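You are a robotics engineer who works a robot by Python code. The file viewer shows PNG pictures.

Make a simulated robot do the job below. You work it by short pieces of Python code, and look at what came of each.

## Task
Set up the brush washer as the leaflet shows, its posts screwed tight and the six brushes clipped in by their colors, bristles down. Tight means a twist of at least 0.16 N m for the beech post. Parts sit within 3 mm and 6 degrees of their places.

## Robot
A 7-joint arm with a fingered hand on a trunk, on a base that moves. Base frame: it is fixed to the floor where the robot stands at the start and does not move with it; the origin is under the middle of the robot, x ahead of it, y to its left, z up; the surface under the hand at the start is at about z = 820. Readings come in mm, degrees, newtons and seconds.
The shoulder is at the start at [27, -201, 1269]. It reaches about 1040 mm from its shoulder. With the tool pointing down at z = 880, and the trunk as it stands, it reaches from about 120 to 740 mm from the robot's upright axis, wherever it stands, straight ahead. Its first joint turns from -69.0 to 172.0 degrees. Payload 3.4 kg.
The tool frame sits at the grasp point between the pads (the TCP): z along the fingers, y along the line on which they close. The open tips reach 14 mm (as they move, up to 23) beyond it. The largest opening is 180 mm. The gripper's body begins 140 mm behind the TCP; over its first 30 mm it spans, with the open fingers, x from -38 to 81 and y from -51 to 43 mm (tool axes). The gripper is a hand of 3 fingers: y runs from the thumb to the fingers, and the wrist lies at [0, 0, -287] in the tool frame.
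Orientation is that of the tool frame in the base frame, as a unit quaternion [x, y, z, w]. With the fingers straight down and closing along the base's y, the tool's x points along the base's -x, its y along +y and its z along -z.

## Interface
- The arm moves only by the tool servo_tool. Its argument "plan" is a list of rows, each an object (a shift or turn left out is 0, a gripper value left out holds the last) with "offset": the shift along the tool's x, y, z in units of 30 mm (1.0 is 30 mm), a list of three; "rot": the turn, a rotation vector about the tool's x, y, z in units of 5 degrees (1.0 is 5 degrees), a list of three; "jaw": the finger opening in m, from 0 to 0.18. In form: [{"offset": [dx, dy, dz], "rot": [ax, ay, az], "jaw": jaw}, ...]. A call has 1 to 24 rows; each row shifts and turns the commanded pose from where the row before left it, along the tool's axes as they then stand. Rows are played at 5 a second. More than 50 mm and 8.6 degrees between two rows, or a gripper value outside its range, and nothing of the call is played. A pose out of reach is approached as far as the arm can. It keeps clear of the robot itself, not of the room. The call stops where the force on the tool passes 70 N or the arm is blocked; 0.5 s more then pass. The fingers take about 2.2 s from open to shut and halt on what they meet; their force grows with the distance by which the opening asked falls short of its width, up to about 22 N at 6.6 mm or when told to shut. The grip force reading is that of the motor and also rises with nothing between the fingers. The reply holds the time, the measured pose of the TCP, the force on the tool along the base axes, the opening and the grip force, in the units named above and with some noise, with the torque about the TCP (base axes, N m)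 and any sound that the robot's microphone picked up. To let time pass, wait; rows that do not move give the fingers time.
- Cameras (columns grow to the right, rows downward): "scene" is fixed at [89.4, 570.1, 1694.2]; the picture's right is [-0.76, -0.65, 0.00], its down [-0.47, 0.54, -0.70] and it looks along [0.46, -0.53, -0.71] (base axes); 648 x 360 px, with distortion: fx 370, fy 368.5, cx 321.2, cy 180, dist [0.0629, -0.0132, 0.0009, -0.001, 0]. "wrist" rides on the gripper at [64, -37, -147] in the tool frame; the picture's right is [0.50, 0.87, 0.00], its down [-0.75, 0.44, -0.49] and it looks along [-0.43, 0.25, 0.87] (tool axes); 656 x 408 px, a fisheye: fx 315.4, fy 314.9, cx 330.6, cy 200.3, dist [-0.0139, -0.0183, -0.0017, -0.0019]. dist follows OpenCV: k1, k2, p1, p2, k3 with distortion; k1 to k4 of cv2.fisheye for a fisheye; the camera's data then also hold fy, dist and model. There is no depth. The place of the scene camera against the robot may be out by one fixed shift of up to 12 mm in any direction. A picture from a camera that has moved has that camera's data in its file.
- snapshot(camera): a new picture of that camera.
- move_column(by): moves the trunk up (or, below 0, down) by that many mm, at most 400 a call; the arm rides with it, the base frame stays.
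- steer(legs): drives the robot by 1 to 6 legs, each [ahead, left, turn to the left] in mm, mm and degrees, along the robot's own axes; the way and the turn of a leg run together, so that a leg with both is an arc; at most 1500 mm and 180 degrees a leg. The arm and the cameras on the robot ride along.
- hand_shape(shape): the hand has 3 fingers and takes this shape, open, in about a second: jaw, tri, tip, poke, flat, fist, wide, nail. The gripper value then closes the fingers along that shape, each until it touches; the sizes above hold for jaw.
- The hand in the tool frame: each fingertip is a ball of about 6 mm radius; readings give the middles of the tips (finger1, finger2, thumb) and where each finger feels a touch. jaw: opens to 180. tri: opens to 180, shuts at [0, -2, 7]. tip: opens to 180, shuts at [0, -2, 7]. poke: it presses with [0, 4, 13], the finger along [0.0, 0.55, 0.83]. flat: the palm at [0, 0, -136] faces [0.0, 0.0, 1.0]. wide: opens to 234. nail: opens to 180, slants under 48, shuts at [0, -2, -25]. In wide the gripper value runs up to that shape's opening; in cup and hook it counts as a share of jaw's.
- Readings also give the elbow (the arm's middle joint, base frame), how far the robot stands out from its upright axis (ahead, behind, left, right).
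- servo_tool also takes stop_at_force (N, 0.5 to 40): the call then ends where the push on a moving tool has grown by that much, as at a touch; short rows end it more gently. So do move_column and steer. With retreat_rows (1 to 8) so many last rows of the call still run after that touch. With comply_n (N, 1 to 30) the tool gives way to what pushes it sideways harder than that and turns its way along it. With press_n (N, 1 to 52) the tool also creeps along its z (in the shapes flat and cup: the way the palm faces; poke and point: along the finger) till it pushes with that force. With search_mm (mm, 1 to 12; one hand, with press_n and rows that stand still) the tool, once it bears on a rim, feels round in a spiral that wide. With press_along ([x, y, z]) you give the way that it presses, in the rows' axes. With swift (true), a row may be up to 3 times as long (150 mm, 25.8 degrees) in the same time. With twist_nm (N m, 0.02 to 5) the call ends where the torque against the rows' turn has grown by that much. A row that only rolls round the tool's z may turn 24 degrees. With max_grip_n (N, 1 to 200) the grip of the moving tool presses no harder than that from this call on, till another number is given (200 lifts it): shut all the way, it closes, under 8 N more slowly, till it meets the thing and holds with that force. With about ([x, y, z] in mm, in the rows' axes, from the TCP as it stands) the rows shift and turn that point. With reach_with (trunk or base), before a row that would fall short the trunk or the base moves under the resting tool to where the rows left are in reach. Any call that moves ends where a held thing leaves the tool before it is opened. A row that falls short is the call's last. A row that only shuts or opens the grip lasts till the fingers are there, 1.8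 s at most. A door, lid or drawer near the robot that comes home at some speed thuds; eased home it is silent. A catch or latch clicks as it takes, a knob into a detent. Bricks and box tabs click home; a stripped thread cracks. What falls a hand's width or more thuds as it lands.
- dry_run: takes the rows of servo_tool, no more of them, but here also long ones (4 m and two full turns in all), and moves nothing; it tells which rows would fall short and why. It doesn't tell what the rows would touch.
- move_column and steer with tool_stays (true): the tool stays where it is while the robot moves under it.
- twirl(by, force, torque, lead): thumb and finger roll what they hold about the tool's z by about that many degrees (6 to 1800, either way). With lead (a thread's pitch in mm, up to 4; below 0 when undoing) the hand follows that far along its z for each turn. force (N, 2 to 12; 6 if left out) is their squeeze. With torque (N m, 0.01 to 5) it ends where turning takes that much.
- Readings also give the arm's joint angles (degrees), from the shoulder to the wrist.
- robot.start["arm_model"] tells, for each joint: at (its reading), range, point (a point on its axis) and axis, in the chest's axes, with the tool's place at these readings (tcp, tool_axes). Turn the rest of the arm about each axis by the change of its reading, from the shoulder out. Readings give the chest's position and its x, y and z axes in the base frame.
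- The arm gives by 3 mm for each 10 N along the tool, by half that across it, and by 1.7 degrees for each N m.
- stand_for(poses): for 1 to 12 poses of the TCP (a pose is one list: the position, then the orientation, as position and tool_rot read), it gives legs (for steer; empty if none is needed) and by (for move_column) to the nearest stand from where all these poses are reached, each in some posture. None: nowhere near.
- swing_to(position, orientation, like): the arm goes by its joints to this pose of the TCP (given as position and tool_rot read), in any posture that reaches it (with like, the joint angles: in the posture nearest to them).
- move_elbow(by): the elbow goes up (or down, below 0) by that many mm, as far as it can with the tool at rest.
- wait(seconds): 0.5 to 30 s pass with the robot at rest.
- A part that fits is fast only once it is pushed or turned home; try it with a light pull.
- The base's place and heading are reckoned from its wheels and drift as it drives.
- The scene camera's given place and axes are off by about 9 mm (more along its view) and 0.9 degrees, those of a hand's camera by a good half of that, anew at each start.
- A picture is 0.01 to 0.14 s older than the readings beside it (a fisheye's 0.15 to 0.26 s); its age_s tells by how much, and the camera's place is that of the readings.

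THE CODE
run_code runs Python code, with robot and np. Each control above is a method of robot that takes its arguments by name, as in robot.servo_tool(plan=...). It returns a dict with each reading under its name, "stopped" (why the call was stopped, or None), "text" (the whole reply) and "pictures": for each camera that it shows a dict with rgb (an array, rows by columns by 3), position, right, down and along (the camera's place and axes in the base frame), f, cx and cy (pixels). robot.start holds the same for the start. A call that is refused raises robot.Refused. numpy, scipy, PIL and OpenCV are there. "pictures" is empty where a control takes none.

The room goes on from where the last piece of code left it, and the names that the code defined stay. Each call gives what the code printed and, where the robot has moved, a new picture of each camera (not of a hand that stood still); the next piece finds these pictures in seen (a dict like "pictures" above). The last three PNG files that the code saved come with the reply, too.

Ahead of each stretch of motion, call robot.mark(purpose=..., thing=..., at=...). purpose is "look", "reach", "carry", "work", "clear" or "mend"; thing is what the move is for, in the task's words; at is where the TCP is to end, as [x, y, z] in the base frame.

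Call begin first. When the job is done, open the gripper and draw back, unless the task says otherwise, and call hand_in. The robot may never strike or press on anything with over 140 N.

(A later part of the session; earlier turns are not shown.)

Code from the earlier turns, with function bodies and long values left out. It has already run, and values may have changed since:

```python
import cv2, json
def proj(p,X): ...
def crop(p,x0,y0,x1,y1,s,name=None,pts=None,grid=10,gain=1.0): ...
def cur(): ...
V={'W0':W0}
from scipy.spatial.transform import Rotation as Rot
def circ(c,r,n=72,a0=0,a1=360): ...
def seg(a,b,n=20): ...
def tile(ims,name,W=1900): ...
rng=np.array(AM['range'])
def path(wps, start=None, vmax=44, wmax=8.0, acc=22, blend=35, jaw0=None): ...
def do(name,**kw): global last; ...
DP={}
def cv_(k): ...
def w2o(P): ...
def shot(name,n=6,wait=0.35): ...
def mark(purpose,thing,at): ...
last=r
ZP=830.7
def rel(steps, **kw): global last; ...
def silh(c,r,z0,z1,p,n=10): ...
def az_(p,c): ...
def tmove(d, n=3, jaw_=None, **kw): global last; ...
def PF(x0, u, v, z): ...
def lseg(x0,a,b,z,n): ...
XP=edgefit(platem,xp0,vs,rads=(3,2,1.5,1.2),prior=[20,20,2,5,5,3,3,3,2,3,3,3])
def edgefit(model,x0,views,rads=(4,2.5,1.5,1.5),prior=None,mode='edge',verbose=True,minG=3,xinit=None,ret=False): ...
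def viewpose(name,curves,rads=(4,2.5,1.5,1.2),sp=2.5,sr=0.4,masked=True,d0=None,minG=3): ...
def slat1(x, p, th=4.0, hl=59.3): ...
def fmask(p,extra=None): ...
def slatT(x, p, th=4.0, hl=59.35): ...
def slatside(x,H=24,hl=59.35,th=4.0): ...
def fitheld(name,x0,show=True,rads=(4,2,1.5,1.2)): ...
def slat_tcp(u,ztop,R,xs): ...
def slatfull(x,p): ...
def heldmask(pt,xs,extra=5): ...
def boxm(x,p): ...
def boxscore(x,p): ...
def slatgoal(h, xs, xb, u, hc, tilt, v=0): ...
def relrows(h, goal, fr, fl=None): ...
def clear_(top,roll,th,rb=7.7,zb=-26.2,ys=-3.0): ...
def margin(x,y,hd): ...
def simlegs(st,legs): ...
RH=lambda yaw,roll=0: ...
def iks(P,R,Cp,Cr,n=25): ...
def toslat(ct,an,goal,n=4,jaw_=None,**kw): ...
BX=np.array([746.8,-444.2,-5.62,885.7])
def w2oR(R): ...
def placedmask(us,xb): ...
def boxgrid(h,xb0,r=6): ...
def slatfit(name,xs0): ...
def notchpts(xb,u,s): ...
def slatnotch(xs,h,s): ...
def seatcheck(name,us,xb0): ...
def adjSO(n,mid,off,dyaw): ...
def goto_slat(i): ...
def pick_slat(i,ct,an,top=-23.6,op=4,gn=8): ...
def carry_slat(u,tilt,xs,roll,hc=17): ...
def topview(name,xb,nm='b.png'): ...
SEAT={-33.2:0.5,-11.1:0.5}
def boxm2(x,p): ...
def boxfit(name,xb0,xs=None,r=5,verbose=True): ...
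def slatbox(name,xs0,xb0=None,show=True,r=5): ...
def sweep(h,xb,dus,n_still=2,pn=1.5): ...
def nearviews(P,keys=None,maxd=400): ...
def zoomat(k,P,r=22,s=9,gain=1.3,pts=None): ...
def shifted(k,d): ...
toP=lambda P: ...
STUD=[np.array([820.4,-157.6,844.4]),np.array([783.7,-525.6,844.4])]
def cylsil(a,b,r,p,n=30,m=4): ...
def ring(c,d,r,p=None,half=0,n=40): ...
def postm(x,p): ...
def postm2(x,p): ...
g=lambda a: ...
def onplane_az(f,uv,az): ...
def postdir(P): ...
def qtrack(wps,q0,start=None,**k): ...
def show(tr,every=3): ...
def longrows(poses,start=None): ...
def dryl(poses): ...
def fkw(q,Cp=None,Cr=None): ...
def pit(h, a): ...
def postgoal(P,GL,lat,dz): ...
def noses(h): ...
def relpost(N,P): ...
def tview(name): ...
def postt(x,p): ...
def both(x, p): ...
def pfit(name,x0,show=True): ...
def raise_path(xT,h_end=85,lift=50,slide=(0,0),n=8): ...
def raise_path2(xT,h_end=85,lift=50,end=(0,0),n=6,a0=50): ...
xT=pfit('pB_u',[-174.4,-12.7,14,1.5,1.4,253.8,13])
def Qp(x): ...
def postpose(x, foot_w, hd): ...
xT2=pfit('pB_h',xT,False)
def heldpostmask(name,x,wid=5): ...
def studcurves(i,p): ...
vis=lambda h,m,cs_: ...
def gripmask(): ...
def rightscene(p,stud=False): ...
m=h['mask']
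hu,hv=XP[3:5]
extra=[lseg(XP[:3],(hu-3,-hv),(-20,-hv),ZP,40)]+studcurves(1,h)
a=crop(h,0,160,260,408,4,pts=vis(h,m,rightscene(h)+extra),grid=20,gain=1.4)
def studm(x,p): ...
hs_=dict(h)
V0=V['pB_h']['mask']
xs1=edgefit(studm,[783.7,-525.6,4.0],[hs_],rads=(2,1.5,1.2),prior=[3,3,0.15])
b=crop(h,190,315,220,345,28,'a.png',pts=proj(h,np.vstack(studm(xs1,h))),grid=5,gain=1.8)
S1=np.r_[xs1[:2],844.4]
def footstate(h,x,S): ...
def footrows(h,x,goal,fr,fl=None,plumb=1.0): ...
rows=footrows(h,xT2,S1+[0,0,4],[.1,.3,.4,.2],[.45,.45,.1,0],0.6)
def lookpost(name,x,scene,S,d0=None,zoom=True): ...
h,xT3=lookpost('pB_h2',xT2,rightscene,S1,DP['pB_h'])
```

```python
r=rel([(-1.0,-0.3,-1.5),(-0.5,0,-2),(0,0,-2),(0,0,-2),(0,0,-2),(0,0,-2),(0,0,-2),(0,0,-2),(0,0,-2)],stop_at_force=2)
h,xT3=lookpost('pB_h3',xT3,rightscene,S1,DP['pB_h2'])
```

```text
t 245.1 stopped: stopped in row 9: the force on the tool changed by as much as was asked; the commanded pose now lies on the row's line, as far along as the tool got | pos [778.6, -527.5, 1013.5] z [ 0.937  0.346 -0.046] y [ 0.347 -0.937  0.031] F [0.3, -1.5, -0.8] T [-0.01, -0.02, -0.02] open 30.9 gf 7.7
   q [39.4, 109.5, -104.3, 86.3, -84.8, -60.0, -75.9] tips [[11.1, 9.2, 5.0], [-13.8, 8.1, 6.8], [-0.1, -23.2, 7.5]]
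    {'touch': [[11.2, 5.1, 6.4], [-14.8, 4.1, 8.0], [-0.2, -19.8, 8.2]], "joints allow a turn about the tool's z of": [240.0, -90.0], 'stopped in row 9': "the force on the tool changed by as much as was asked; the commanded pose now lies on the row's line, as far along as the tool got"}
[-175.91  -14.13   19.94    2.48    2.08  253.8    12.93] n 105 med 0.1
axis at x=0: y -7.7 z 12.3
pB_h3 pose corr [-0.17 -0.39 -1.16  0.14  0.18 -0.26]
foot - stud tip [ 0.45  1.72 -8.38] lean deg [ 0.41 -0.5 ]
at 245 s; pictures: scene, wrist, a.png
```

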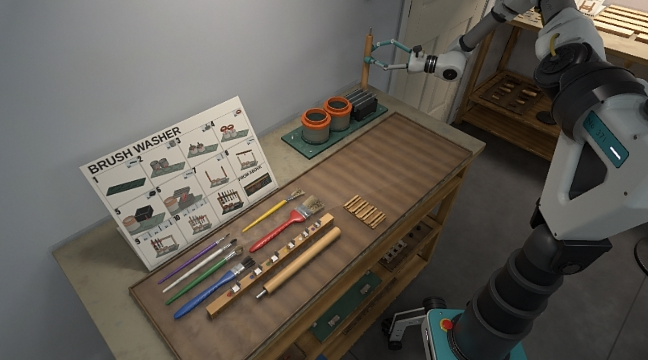

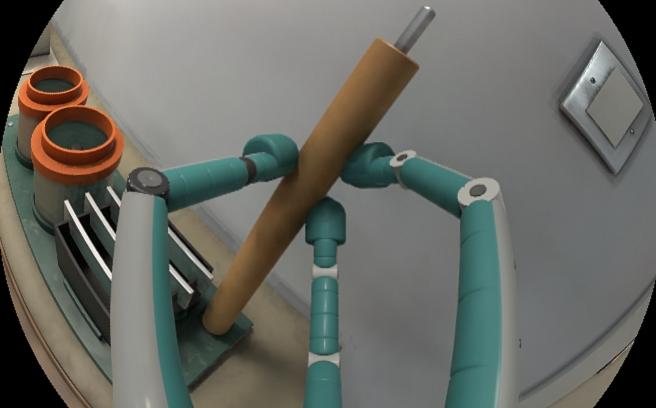

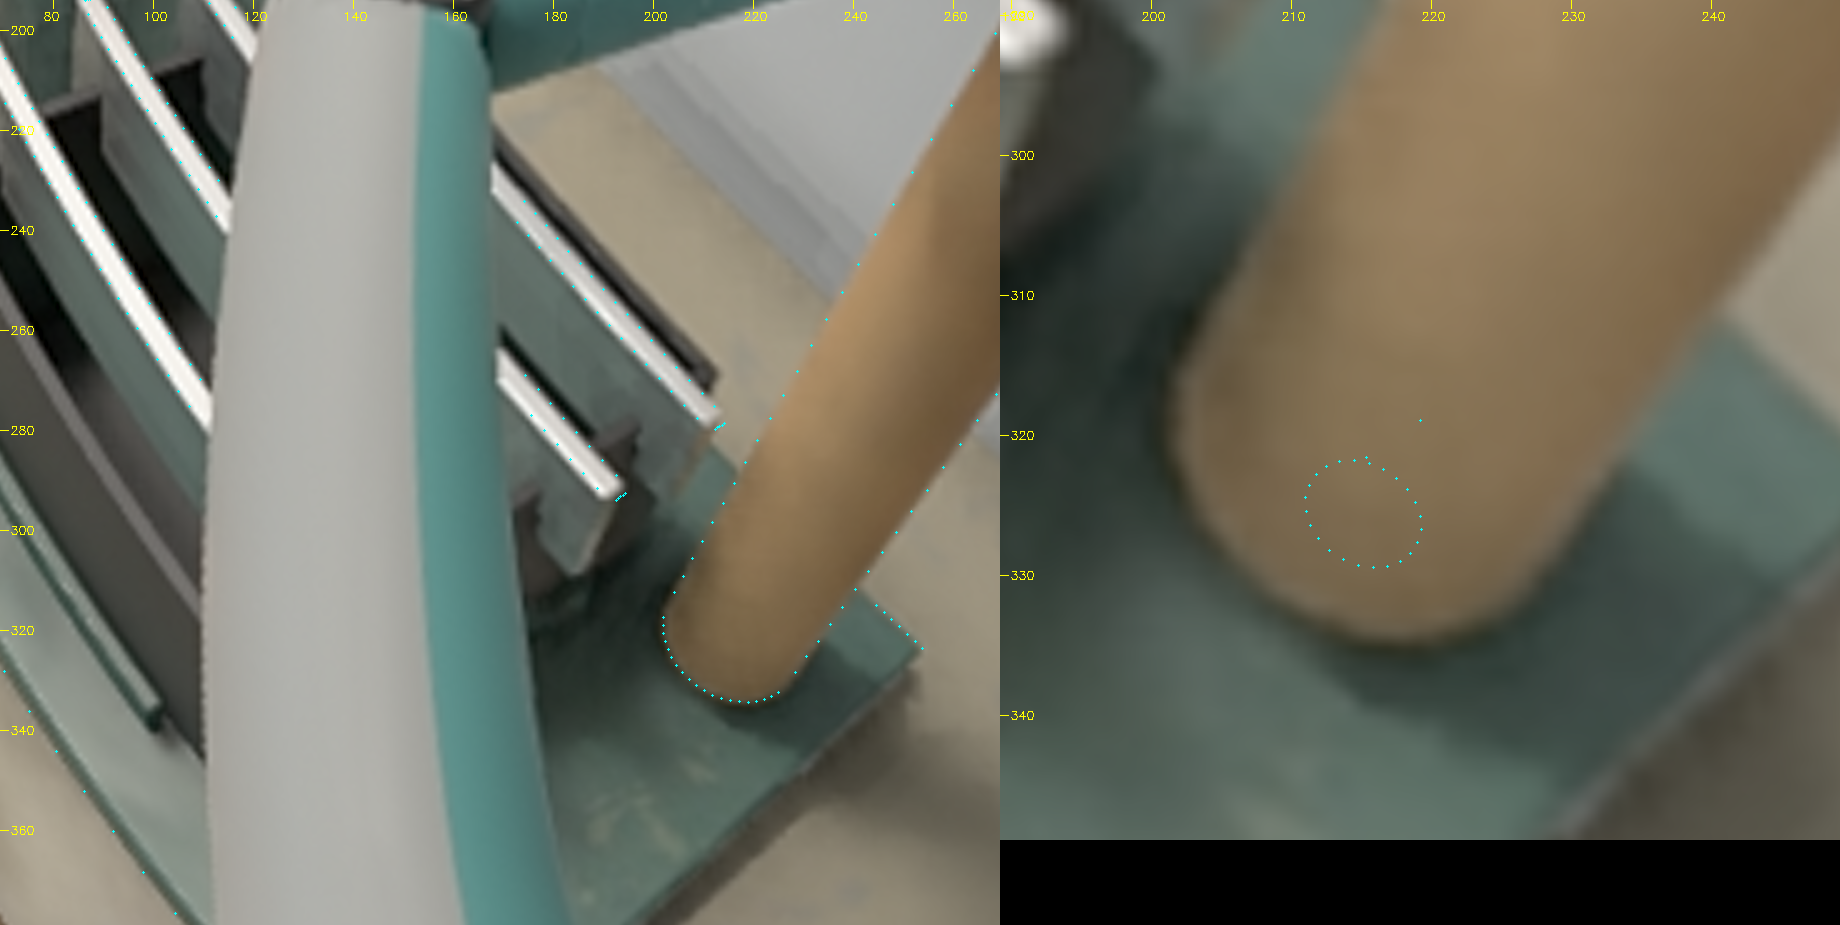

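```python
mark('work','beech post',cur()[0]-[0,0,2])
dn=cur()[1].T@np.array([0,0,-1.])
r=do('servo_tool',plan=[{}]*5,press_n=2.5,press_along=dn.tolist()); print(r['text'][:200])
d0=DP['pB_h2'].copy()
h,xT3=lookpost('pB_s',xT3,rightscene,S1,d0*[1,1,0.3,1,1,1])
```

```text
t 246.2 stopped: None | pos [778.9, -527.5, 1013.2] z [ 0.937  0.347 -0.043] y [ 0.348 -0.937  0.03 ] F [-2.1, -1.6, 2.4] T [0.0, 0.04, 0.03] open 31.0 gf 8.2
   q [39.4, 109.2, -104.3, 86.0, -84.8, -60.2, -75.8] tips [[11.1, 9.2, 5.0], [-13.8, 8.1, 6.8], [-0.1, -23.2, 7.5]]
    {'mean force': [-2.01, -2.09, 0.62], 'touch': [[12.1, 5.4, 7.1], [-14.0, 3.8, 7.6], [0.1, -20.4, 8.7]], "joints allow a turn about the tool's z of": [240.0, -90.0]}
time_s: 246.2
position: [778.9, -527.5, 1013.2]
tool_rot: [0.709, 0.138, 0.683, -0.112]
force: [-2.1, -1.6, 2.4]
mean force: [-2.01, -2.09, 0.62]
wrist_torque: [0.0, 0.04, 0.03]
opening: 31.0
gripper_
[-175.71  -14.16   19.39    2.16    2.11  253.8    12.97] n 104 med 0.1
axis at x=0: y -7.7 z 12.8
pB_s pose corr [ 1.59 -0.74 -1.41  0.08  0.3  -0.17]
foot - stud tip [ 0.3   0.21 -8.35] lean deg [ 0.67 -0.34]
at 246 s; pictures: scene, wrist, a.png
```

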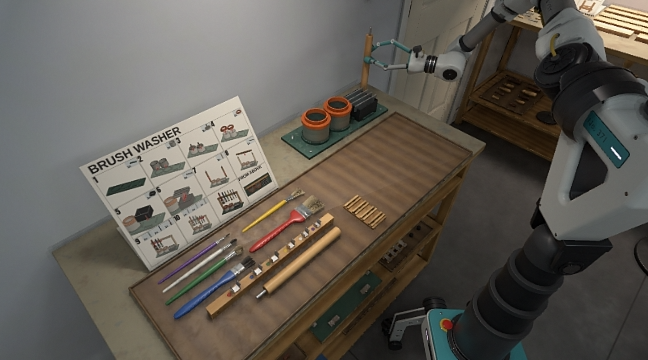

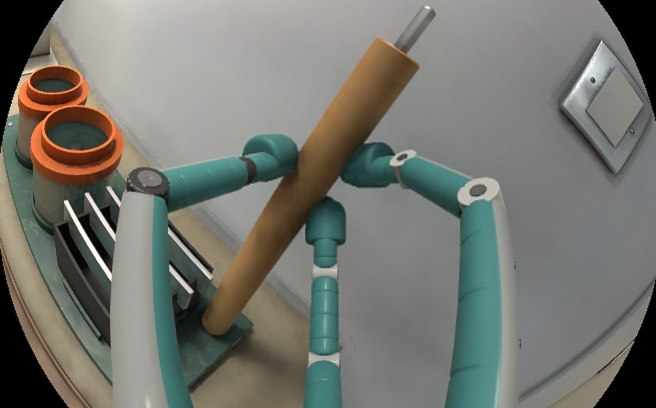

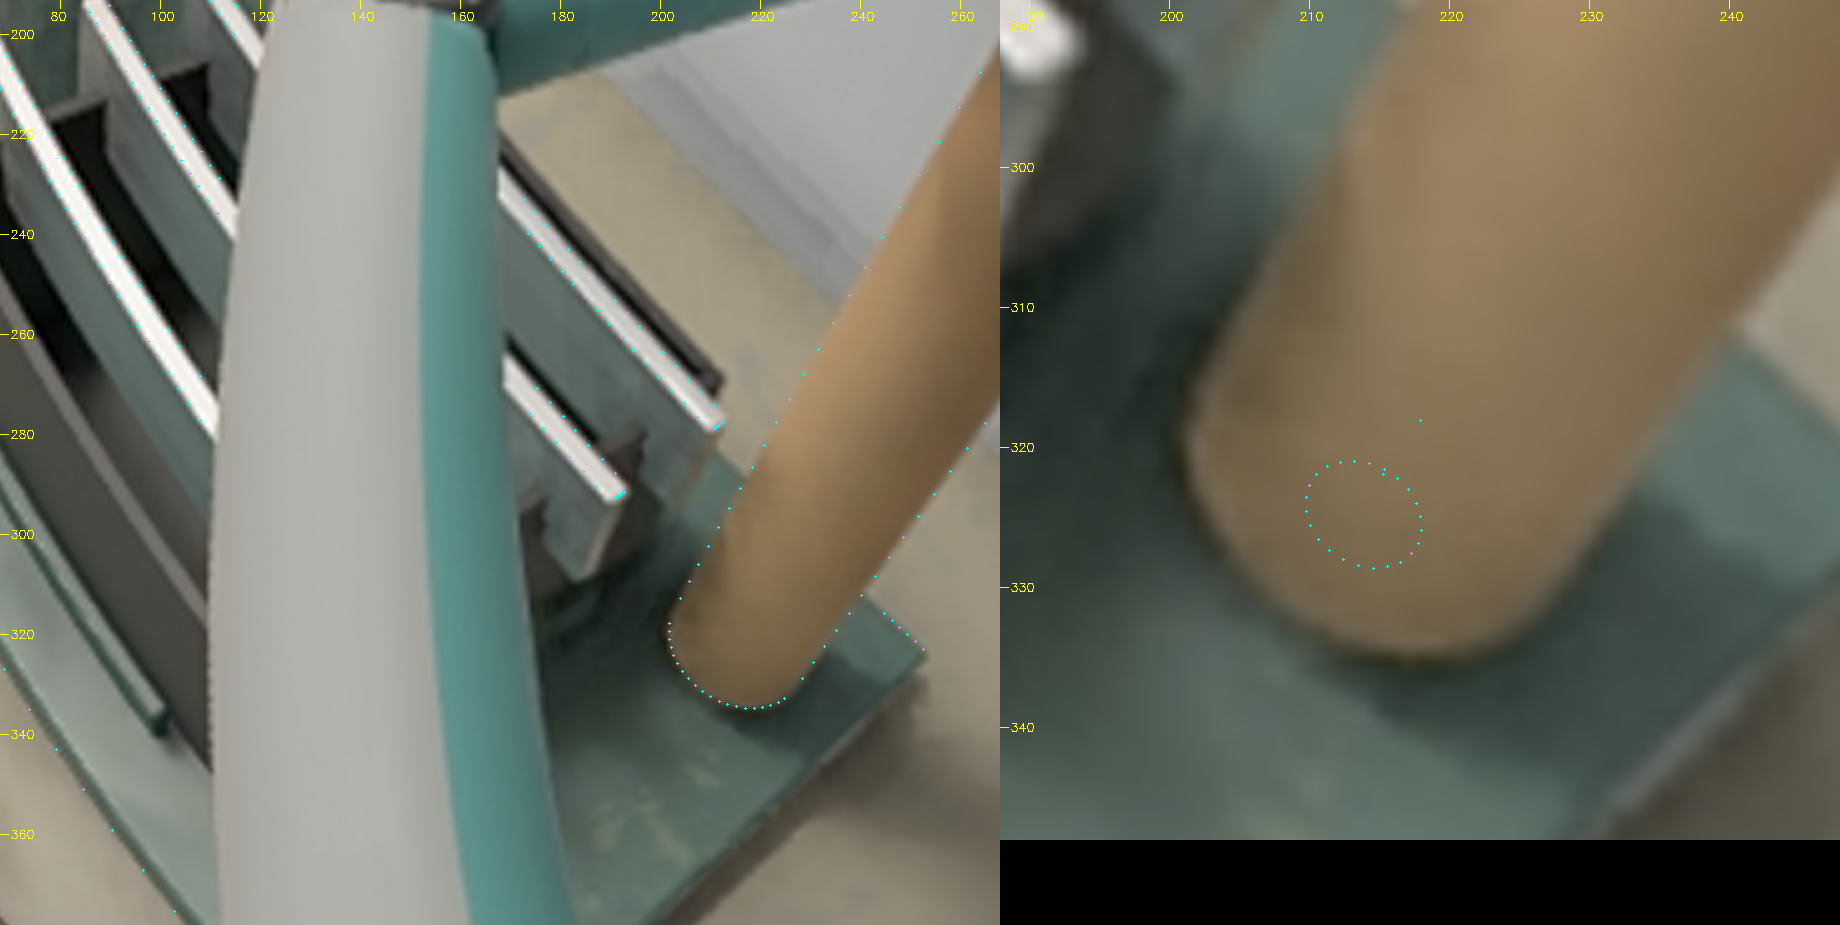

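```python
qn=last['joint angles']; print(last['elbow'],last['chest position'],np.round(last['chest axes'],3))
Cp2=np.array(last['chest position']); Cr2=np.array(last['chest axes']).T
print(fkw(qn)[0],cur()[0])
t,R=h['T']; 
def w2cur(P,h):  # world point -> reading frame, through the view's own tool pose
    t,R=h['T']; p0,R0=h['raw']['tool'] if 'tool' in h['raw'] else cur(); return p0+R0@R.T@(np.array(P)-t)
top=w2cur(np.r_[S1[:2],1079],h); print(top,w2o(np.r_[S1[:2],1079]))
res_=[]
for h1 in (0,10,20,30,40):
  for h2 in (-10,5,20,35,50):
    for h3 in (-20,0,20,40):
        T_=[(np.r_[top[:2],1045]-10*RH(h1)[:,2],pit((20+h1)/2,72)),(np.r_[top[:2],1072]-5*RH(h1)[:,2],pit(h1,50)),(np.r_[top[:2],1085],pit(h2,25)),(np.r_[top[:2],1085],pit(h3,0))]
        t_=qtrack(T_,qn,wmax=7); Q=np.array([qn]+[x[1] for x in t_]); dq=np.abs(np.diff(Q,axis=0)).max()
        res_.append((dq,h1,h2,h3,Q[-1].round(0),np.minimum(Q-rng[:,0],rng[:,1]-Q).min().round(0),round(max(x[2] for x in t_),3),len(t_),t_[-1][3].round(0)))
res_=[r for r in res_ if r[6]<0.01]; res_.sort(key=lambda r:r[0]-0.3*min(r[5],25))
for r in res_[:14]: print(*r)
```

```text
[332.2, -629.5, 1344.2] [3.2, -165.3, 1271.6] [[ 0.768  0.64  -0.023]
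 [-0.64   0.768  0.007]
 [ 0.022  0.009  1.   ]]
[ 773.14576493 -526.60649748 1019.13918777] [ 778.9 -527.5 1013.2]
[ 785.51247524 -514.99807791 1079.42020286] [ 786.82513261 -517.41824304 1079.        ]
10.785970491591868 0 50 0 [-19. 117. -21.  48. -43.  80. -96.] 15.0 0.001 24 [ 429. -520. 1413.]
11.1156130242822 0 50 20 [ -18.  115.  -16.   48.  -48.   81. -115.] 15.0 0.001 21 [ 429. -527. 1404.]
11.156511759991702 0 50 -20 [-20. 119. -24.  49. -38.  78. -78.] 15.0 0.001 26 [ 430. -514. 1421.]
11.729158859811148 0 35 20 [ -20.  119.  -25.   49.  -37.   78. -118.] 15.0 0.001 18 [ 430. -512. 1423.]
11.743687791667206 0 35 0 [ -21.  121.  -29.   50.  -32.   76. -100.] 15.0 0.001 20 [ 431. -504. 1432.]
12.00770113819225 0 35 -20 [-22. 123. -32.  51. -27.  74. -82.] 15.0 0.001 22 [ 432. -495. 1440.]
11.980646008898267 0 5 0 [ -25.  128.  -40.   53.  -16.   72. -106.] 14.0 0.001 15 [ 436. -473. 1455.]
12.393135674440488 0 20 20 [ -22.  123.  -31.   51.  -29.   75. -121.] 15.0 0.001 16 [ 432. -498. 1437.]
12.414123306516935 0 20 0 [ -23.  125.  -35.   52.  -23.   73. -103.] 15.0 0.001 17 [ 434. -488. 1445.]
12.414123306516935 0 20 40 [ -21.  121.  -28.   50.  -33.   76. -139.] 15.0 0.001 17 [ 431. -506. 1430.]
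12.219666456569207 0 5 -20 [-27. 130. -44.  55. -10.  70. -89.] 14.0 0.001 16 [ 439. -460. 1462.]
10.722762268524725 0 -10 20 [ -25.  128.  -40.   53.  -15.   72. -126.] 9.0 0.001 17 [ 437. -473. 1455.]
12.528815914726948 0 20 -20 [-25. 127. -39.  53. -17.  72. -85.] 15.0 0.001 19 [ 436. -477. 1453.]
12.266861521476205 0 5 40 [ -22.  123.  -33.   51.  -27.   74. -142.] 14.0 0.001 17 [ 432. -495. 1440.]
at 246 s; pictures: none, as the robot has not moved
```

```python
def handpts(op):
    rb=op/2+6; out=[]
    for az in (30,150,270):
        er=np.array([np.cos(np.radians(az)),np.sin(np.radians(az)),0]); ez=np.array([0,0,1.])
        kn=55+0.42*rb
        for P,r in [(seg(er*(rb+7.3)+ez*6.5,er*(rb+15)-ez*6,4),12),(er[None]*rb+ez*7,6),(seg(er*(rb+15)-ez*6,er*kn-ez*60,8),8),(seg(er*kn-ez*60,er*28-ez*138,10),10)]:
            out+=[np.r_[p,r] for p in P]
    out+=[np.r_[x,y,-150,16] for x in (-25,0,25) for y in (-25,0,25)]+[np.r_[64,-37,-155,20]]
    return np.array(out)
def segdist(P,a,b):
    d=b-a; s=np.clip((P-a)@d/(d@d),0,1); return np.linalg.norm(P-a-s[:,None]*d,axis=1)
def posesof(rows,start=None):
    p,R=start if start else cur(); out=[]
    for row in rows:
        p=p+R@np.array(row.get('offset',[0,0,0]))*30; R=R@Rot.from_rotvec(np.radians(np.array(row.get('rot',[0,0,0]))*5)).as_matrix(); out.append((p,R))
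    return out
def postclear(rows,c,ztop,op):
    H=handpts(op); out=[]
    for p,R in posesof(rows):
        P=p+H[:,:3]@R.T; out.append(min((segdist(P,np.r_[c[:2],835],np.r_[c[:2],ztop])-13-H[:,3]).min(),(segdist(P,np.r_[c[:2],ztop],np.r_[c[:2],ztop+27])-4-H[:,3]).min()))
    return np.round(out,0)
def regrip_path(c,hs,z0,zb):
    W=[]
    for a,hd,z,yo in zip((74,50,25,0),hs,(z0+(zb-z0)*.45,z0+(zb-z0)*.9,zb+3,zb),(-11,-11,-8,0)):
        R=pit(hd,a); W.append((np.r_[c[:2],z]-R@np.array([0,yo,7.]),R))
    return W
p0,R0=cur(); cpost=p0+R0@np.array([0,-7.7,11.5]); print(cpost,top)
Wr=regrip_path(cpost,(10,0,8,5),1013,1073)
rows=path(Wr,vmax=40,wmax=7,acc=20,blend=20); print(len(rows),postclear(rows,cpost,1090,76))
show(qtrack(Wr,qn,vmax=40,wmax=7,acc=20,blend=20),2); print(robot.dry_run(plan=rows)['text'][:200])
```

```text
[ 786.99125463 -516.29488608 1012.48095863] [ 785.51247524 -514.99807791 1079.42020286]
15 [ 8. 11. 13. 14. 14. 14. 14. 15. 16. 16. 18. 20. 22. 24. 25.]
0 [ 780. -528. 1019.] [  39.  111. -102.   88.  -83.  -55.  -77.] err 0.000 elbow [ 324. -637. 1350.]
2 [ 782. -528. 1041.] [ 38. 119. -94.  99. -71. -37. -86.] err 0.000 elbow [ 292. -639. 1395.]
4 [ 782. -528. 1057.] [ 31. 125. -83. 104. -54. -20. -94.] err 0.000 elbow [ 282. -623. 1441.]
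6 [ 782. -527. 1071.] [ 17. 131. -71. 104. -38.  -6. -97.] err 0.000 elbow [ 299. -576. 1497.]
8 [ 784. -526. 1077.] [  17.  130.  -64.   94.  -37.   18. -102.] err 0.000 elbow [ 306. -578. 1490.]
10 [ 785. -524. 1082.] [   9.  127.  -55.   81.  -33.   40. -106.] err 0.000 elbow [ 339. -562. 1481.]
12 [ 786. -520. 1081.] [  -7.  125.  -43.   66.  -29.   58. -106.] err 0.000 elbow [ 392. -524. 1468.]
14 [ 787. -516. 1080.] [ -24.  124.  -34.   51.  -24.   73. -108.] err 0.000 elbow [ 435. -490. 1441.]
every row is in reach
fingertips at the last pose, as now bent (base frame): [[800.0, -524.0, 1074.0], [775.0, -526.0, 1073.0], [786.0, -493.0, 1072.0]]
at 246 s; pictures: scene, wrist
```

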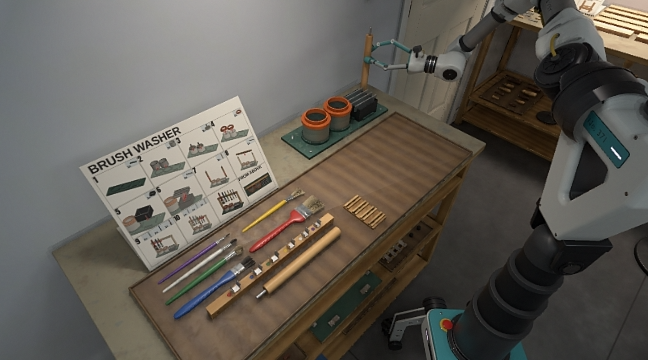

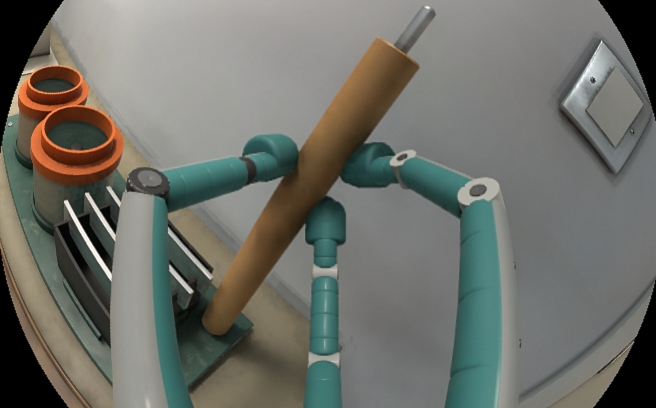

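```python
mark('reach','beech post',Wr[-1][0])
r=do('servo_tool',plan=[{'jaw':0.086}]+rows,stop_at_force=8)
h=shot('pB_t',8); crop(h,0,0,656,408,2.2,'a.png',grid=50)
```

```text
t 253.1 stopped: None | pos [788.4, -517.6, 1078.6] z [ 0.    -0.004 -1.   ] y [ 0.088 -0.996  0.004] F [-0.2, -0.5, -0.4] T [-0.03, 0.04, -0.04] open 86.2 gf 0.0
   q [-19.7, 123.7, -34.3, 53.6, -27.6, 73.1, -106.2] tips [[43.5, 25.4, 7.1], [-43.0, 25.4, 6.7], [0.3, -50.1, 6.5]]
    {"joints allow a turn about the tool's z of": [310.0, -70.0]}
at 253 s; pictures: scene, wrist, a.png
```

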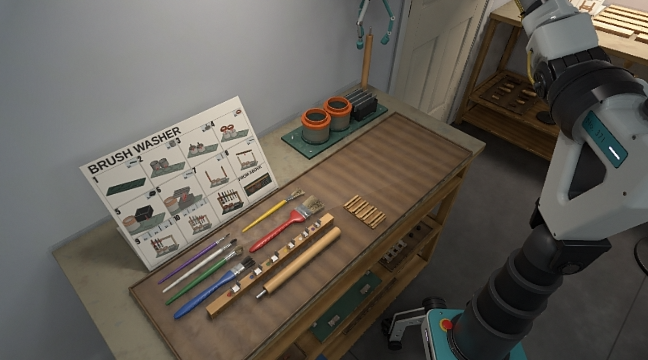

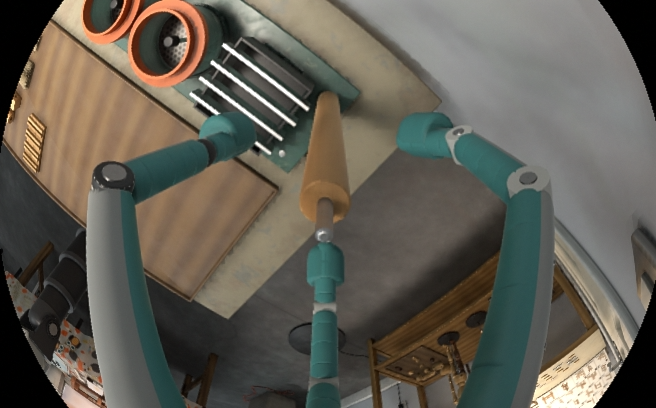

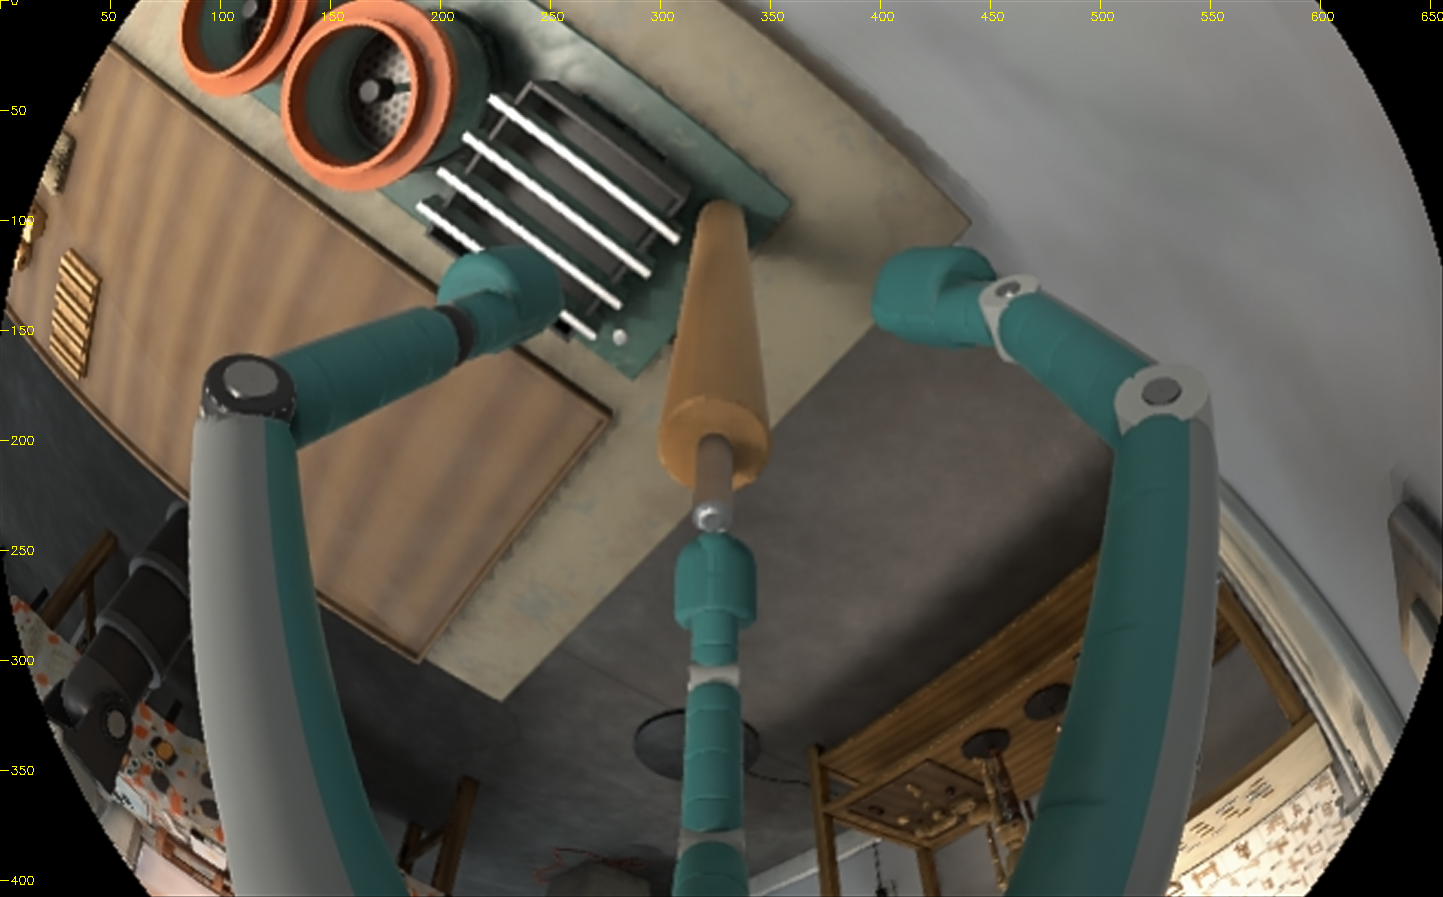

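```python
def postv(x,p):  # standing post in the tool frame: top centre (3), tilts (2), L, r
    b=np.array(x[:3]); d=Rot.from_rotvec(np.radians([x[3],x[4],0])).as_matrix()@np.array([0,0,1.]); L,r=x[5],x[6]; a=b+d*L
    return cylsil(b,a,r,p,30,3)+[ring(b,d,r,p,0,48),ring(a,d,r,p,1,24)]
def topfit(name,x0=(0,0,-11,0,0,253.8,12.95),show=True):
    f=tview(name); x=edgefit(postv,x0,[f],rads=(6,4,2,1.5,1.2),prior=[6,6,6,2,2,0.05,0.03])
    if show: crop(f,270,70,380,270,6,'a.png',pts=proj(f,np.vstack(postv(x,f))),grid=20,gain=1.4)
    return x
xv=topfit('pB_t')
```

```text
[ -3.39   1.   -11.94   0.48   0.18 253.8   12.95] n 96 med 0.18
at 253 s; pictures: a.png
```

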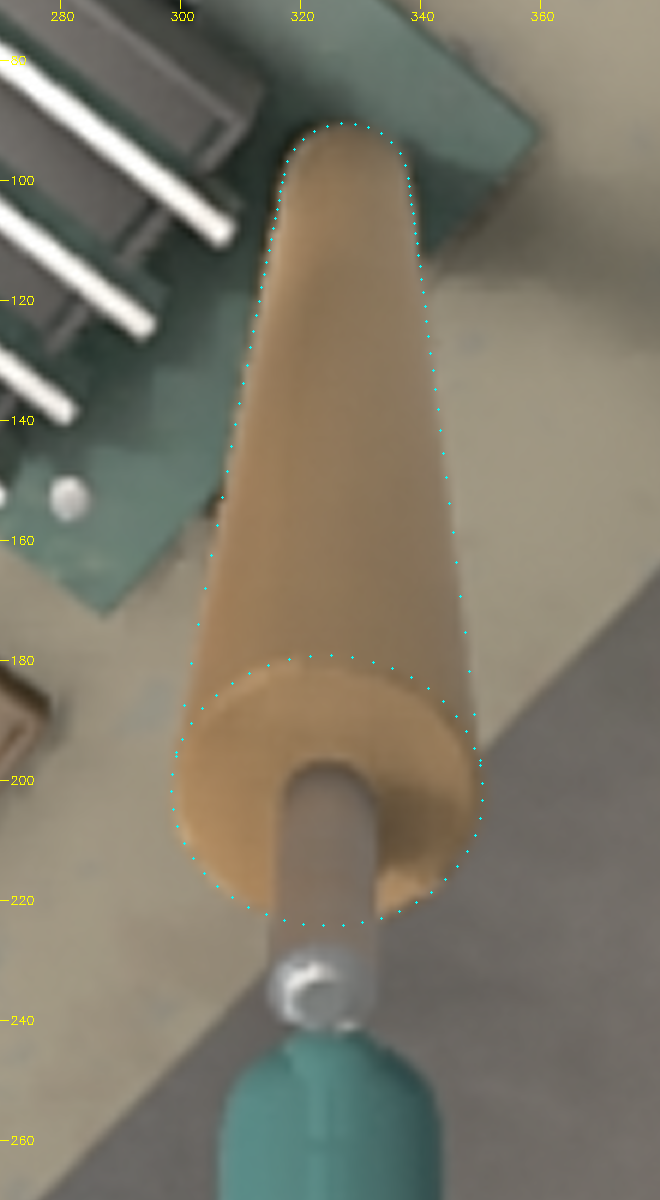

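```python
r=tmove([-3.3,0.9,0],3,jaw_=34)
h=shot('pB_t2',6); xv=topfit('pB_t2',[0,0,-12,0.4,0.2,253.8,12.95])
```

```text
t 254.2 stopped: None | pos [785.6, -518.7, 1079.6] z [ 0.    -0.004 -1.   ] y [ 0.088 -0.996  0.004] F [-0.2, 0.7, 0.7] T [0.01, 0.01, 0.01] open 35.1 gf 0.1
   q [-18.6, 123.8, -35.0, 54.5, -28.1, 72.8, -106.1] tips [[18.0, 9.9, 6.1], [-17.2, 10.4, 5.6], [0.4, -22.0, 6.3]]
    {"joints allow a turn about the tool's z of": [310.0, -70.0]}
[  0.67  -0.61 -14.33   0.47   0.3  253.8   12.95] n 44 med 0.17
at 254 s; pictures: scene, wrist, a.png
```

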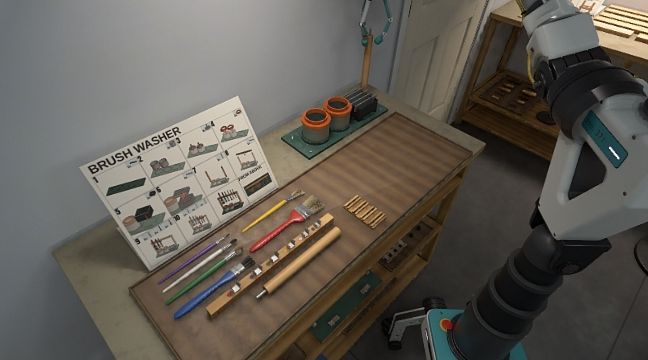

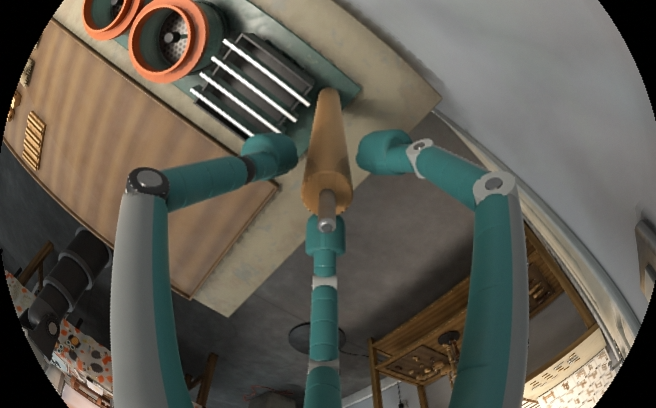

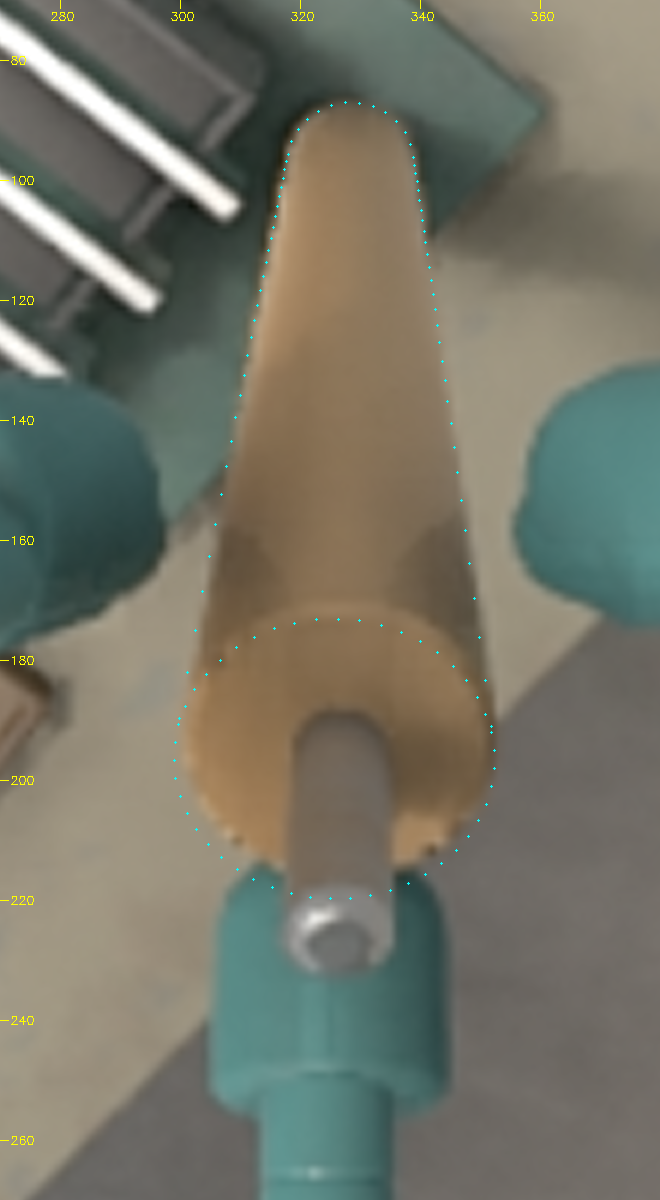

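```python
def topfit(name,x0=(0,0,-11,0,0,253.8,12.95),show=True):
    f=tview(name); f.pop('mask',None); best=None
    def m(x,p):
        c=postv(x,p); b=np.array(x[:3]); d=Rot.from_rotvec(np.radians([x[3],x[4],0])).as_matrix()@np.array([0,0,1.])
        return c+cylsil(b-d*1,b-d*24,3.95,p,10,1)
    x=edgefit(m,x0,[f],rads=(3,2,1.5,1.2),prior=[6,6,6,2,2,0.05,0.03],minG=2)
    if show: crop(f,270,70,380,270,6,'a.png',pts=proj(f,np.vstack(m(x,f))),grid=20,gain=1.4)
    return x
xv=topfit('pB_t2',[0,0.3,-9,0.4,0.2,253.8,12.95])
```

```text
[  0.97  -0.26 -10.82   0.54   0.13 253.8   12.95] n 127 med 0.21
at 254 s; pictures: a.png
```

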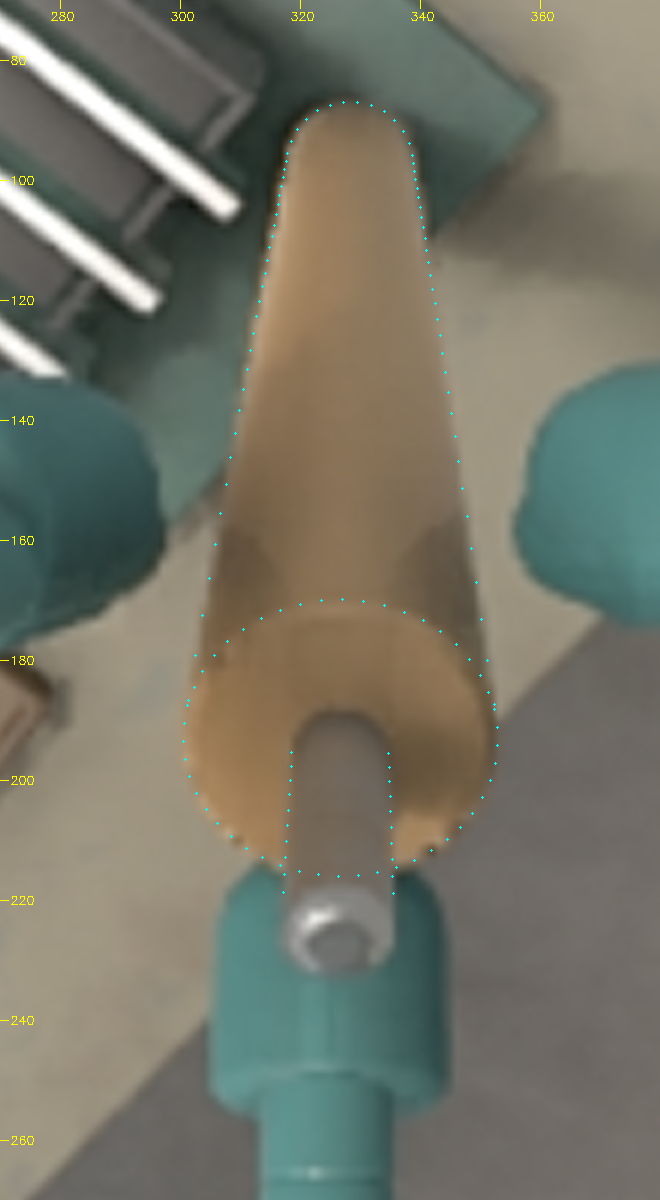

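```python
mark('work','beech post',cur()[0]-[0,0,5])
r=tmove([0.8,-0.2,0],1,max_grip_n=200)
r=do('twirl',by=1800,force=8,torque=0.24,lead=1.25); print(r['text'])
h=shot('pB_w1',6); xv=topfit('pB_w1',[0,0,-11,0.4,0.2,253.8,12.95])
```

```text
t 254.9 stopped: None | pos [787.7, -518.3, 1077.8] z [ 0.    -0.004 -1.   ] y [ 0.088 -0.996  0.004] F [-0.1, -0.6, 0.4] T [-0.01, 0.03, 0.0] open 32.3 gf 0.1
   q [-18.9, 123.7, -34.8, 54.1, -28.0, 73.0, -106.2] tips [[20.9, 11.9, 6.9], [-19.9, 10.7, 7.1], [0.7, -22.8, 8.3]]
    {"joints allow a turn about the tool's z of": [310.0, -70.0]}
t 317.6 stopped: None | pos [786.9, -519.0, 1075.2] z [ 0.007  0.008 -1.   ] y [ 0.968 -0.251  0.005] F [0.9, 1.0, 0.2] T [-0.02, 0.01, 0.02] open 27.7 gf 0.1
   q [-28.7, 134.2, -51.3, 60.1, 0.7, 66.5, 169.9] tips [[17.5, 9.5, 6.5], [-16.2, 10.2, 6.3], [0.3, -19.0, 6.3]]
    {'mean force': [0.16, -0.21, -0.2], 'fingers rolled': 1190.0, 'strokes': 7}
time_s: 317.6
position: [786.9, -519.0, 1075.2]
tool_rot: [0.791, 0.612, 0.005, -0.001]
force: [0.9, 1.0, 0.2]
mean force: [0.16, -0.21, -0.2]
wrist_torque: [-0.02, 0.01, 0.02]
opening: 27.7
gripper_force: 0.1
shape: tip
fingertips: [[17.5, 9.5, 6.5], [-16.2, 10.2, 6.3], [0.3, -19.0, 6.3]]
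joint angles: [-28.7, 134.2, -51.3, 60.1, 0.7, 66.5, 169.9]
elbow: [440.5, -437.2, 1474.3]
trunk travel left (down, up): [-378.0, 165.0]
robot x, y, heading: [-4.5, -161.2, 39.6]
stands out: [452.0, 284.0, 258.0, 864.0]
chest position: [6.8, -162.9, 1272.1]
chest axes: [[0.7681, 0.6398, -0.0247], [-0.6398, 0.7685, 0.007], [0.0234, 0.0105, 0.9997]]
fingers rolled: 1190.0
strokes: 7
[ -0.5   -0.8  -10.72   0.46  -0.47 253.8   12.95] n 127 med 0.21
at 318 s; pictures: scene, wrist, a.png
```

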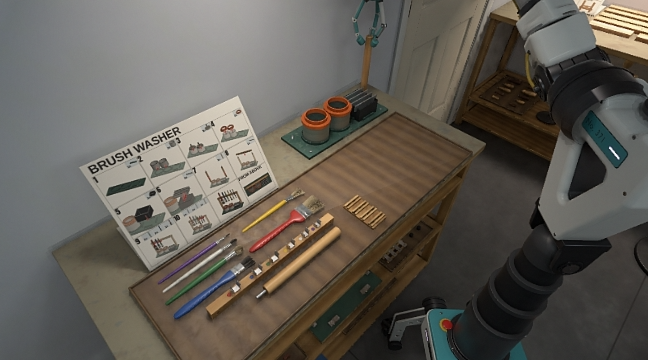

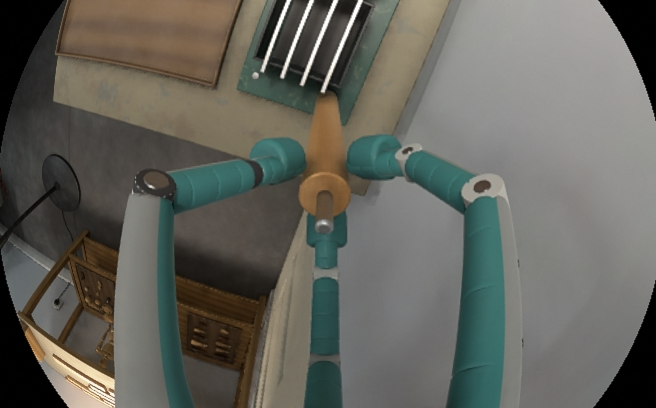

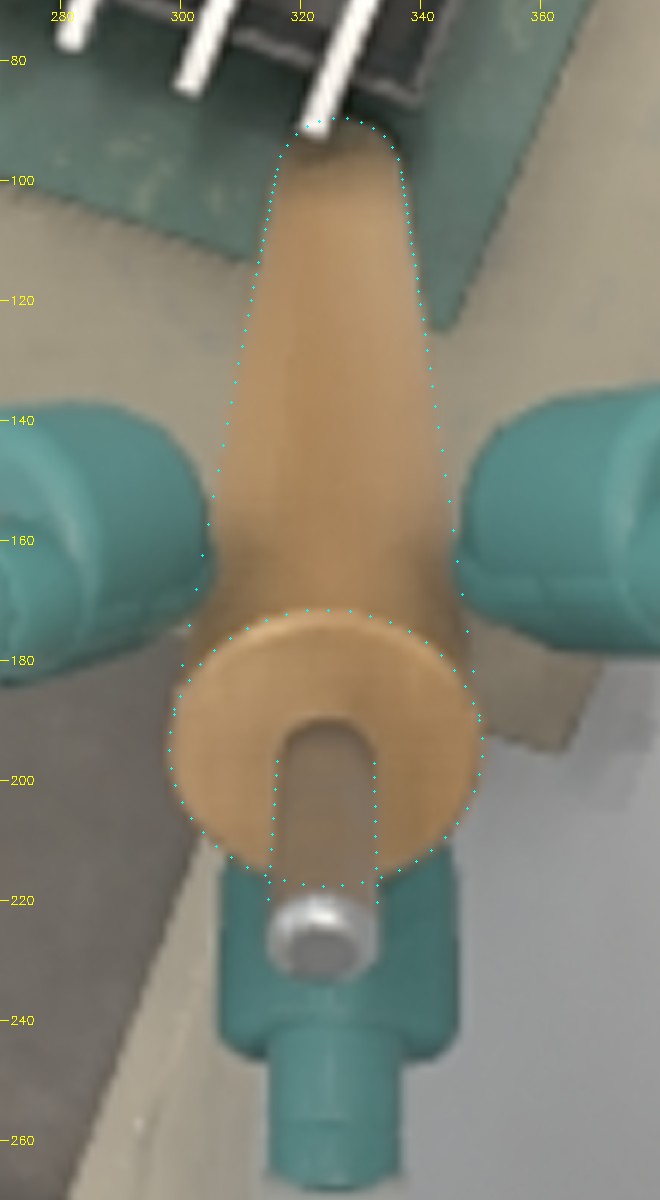

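```python
r=do('twirl',by=900,force=8,torque=0.24,lead=1.25); print(r['text'])
h=shot('pB_w2',6); xv=topfit('pB_w2',[0,0,-11,0.4,0.2,253.8,12.95])
```

```text
t 373.2 stopped: the twist at the wrist rose to the torque asked for | pos [784.3, -521.0, 1072.6] z [-0.014  0.008 -1.   ] y [ 1.     0.    -0.014] F [0.7, -0.5, 0.4] T [0.01, -0.02, 0.0] open 33.1 gf 0.1
   q [-25.7, 129.9, -45.5, 56.6, -9.4, 69.4, 160.4] tips [[20.5, 10.9, 6.6], [-18.9, 11.6, 7.3], [-0.4, -23.3, 6.4]]
    {'mean force': [-0.08, -0.17, -0.35], 'fingers rolled': 518.0, 'strokes': 6}
time_s: 373.2
position: [784.3, -521.0, 1072.6]
tool_rot: [0.707, 0.707, -0.002, -0.008]
force: [0.7, -0.5, 0.4]
mean force: [-0.08, -0.17, -0.35]
wrist_torque: [0.01, -0.02, 0.0]
opening: 33.1
gripper_force: 0.1
shape: tip
fingertips: [[20.5, 10.9, 6.6], [-18.9, 11.6, 7.3], [-0.4, -23.3, 6.4]]
joint angles: [-25.7, 129.9, -45.5, 56.6, -9.4, 69.4, 160.4]
elbow: [440.2, -458.5, 1465.6]
trunk travel left (down, up): [-378.0, 165.0]
robot x, y, heading: [-4.5, -161.2, 39.6]
stands out: [450.0, 284.0, 258.0, 873.0]
chest position: [6.8, -163.0, 1272.1]
chest axes: [[0.7681, 0.6398, -0.0247], [-0.6398, 0.7685, 0.007], [0.0234, 0.0104, 0.9997]]
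fingers rolled: 518.0
strokes: 6
stopped: the twist at the wrist rose to the torque asked for
[  5.93  -2.87 -22.34  -1.28  -0.89 253.8   12.95] n 93 med 0.33
at 373 s; pictures: scene, wrist, a.png
```

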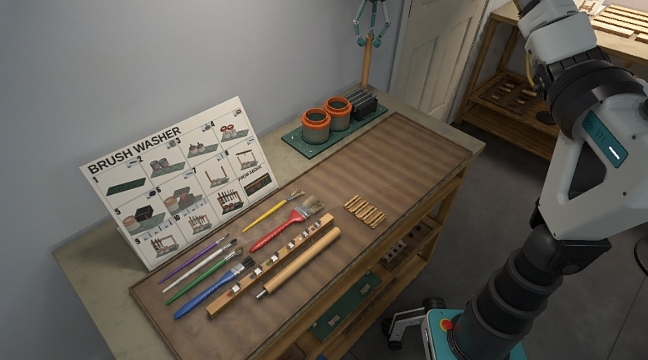

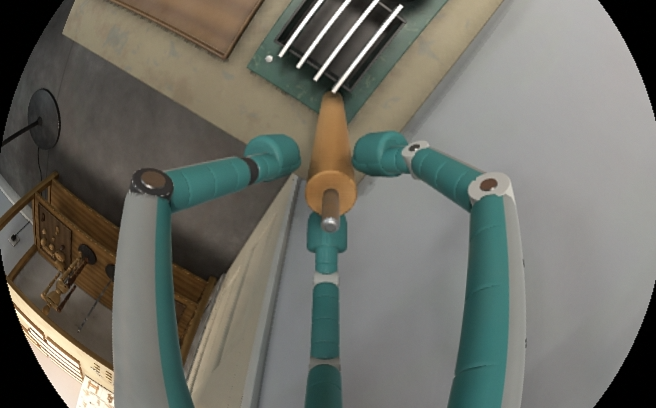

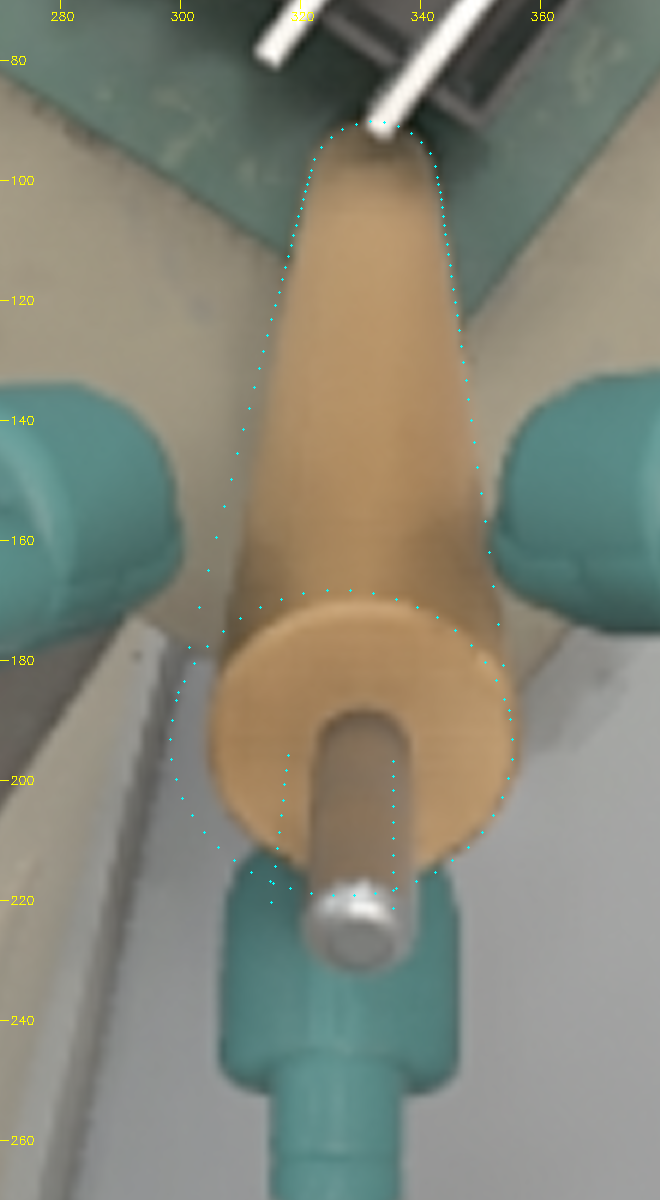

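```python
xv=topfit('pB_w2',[2,2.3,-11.5,0.4,0.6,253.8,12.95])
for k,x in (('pB_t2',topfit('pB_t2',[1,-0.3,-10.8,0.5,0.1,253.8,12.95],False)),('pB_w1',topfit('pB_w1',[-.5,-0.8,-10.8,0.5,-0.5,253.8,12.95],False)),('pB_w2',xv)):
    v=cv_(k); t,R=v['T']; print(k,'top',(t+R@x[:3]).round(1))
qn=last['joint angles']; Cp2=np.array(last['chest position']); Cr2=np.array(last['chest axes']).T
p0,R0=cur(); print(np.degrees(np.arctan2(-R0[0,1],R0[1,1])))
```

```text
[  2.11   1.23 -11.59  -0.49  -0.32 253.8   12.95] n 130 med 0.21
[  1.07  -0.33 -11.08   0.54   0.11 253.8   12.95] n 129 med 0.2
[ -0.51  -0.8  -10.72   0.45  -0.47 253.8   12.95] n 126 med 0.2
pB_t2 top [ 783.  -526.6 1089.6]
pB_w1 top [ 782.2 -526.6 1087. ]
pB_w2 top [ 783.7 -525.8 1085.9]
-89.9965611046423
at 373 s; pictures: a.png
```

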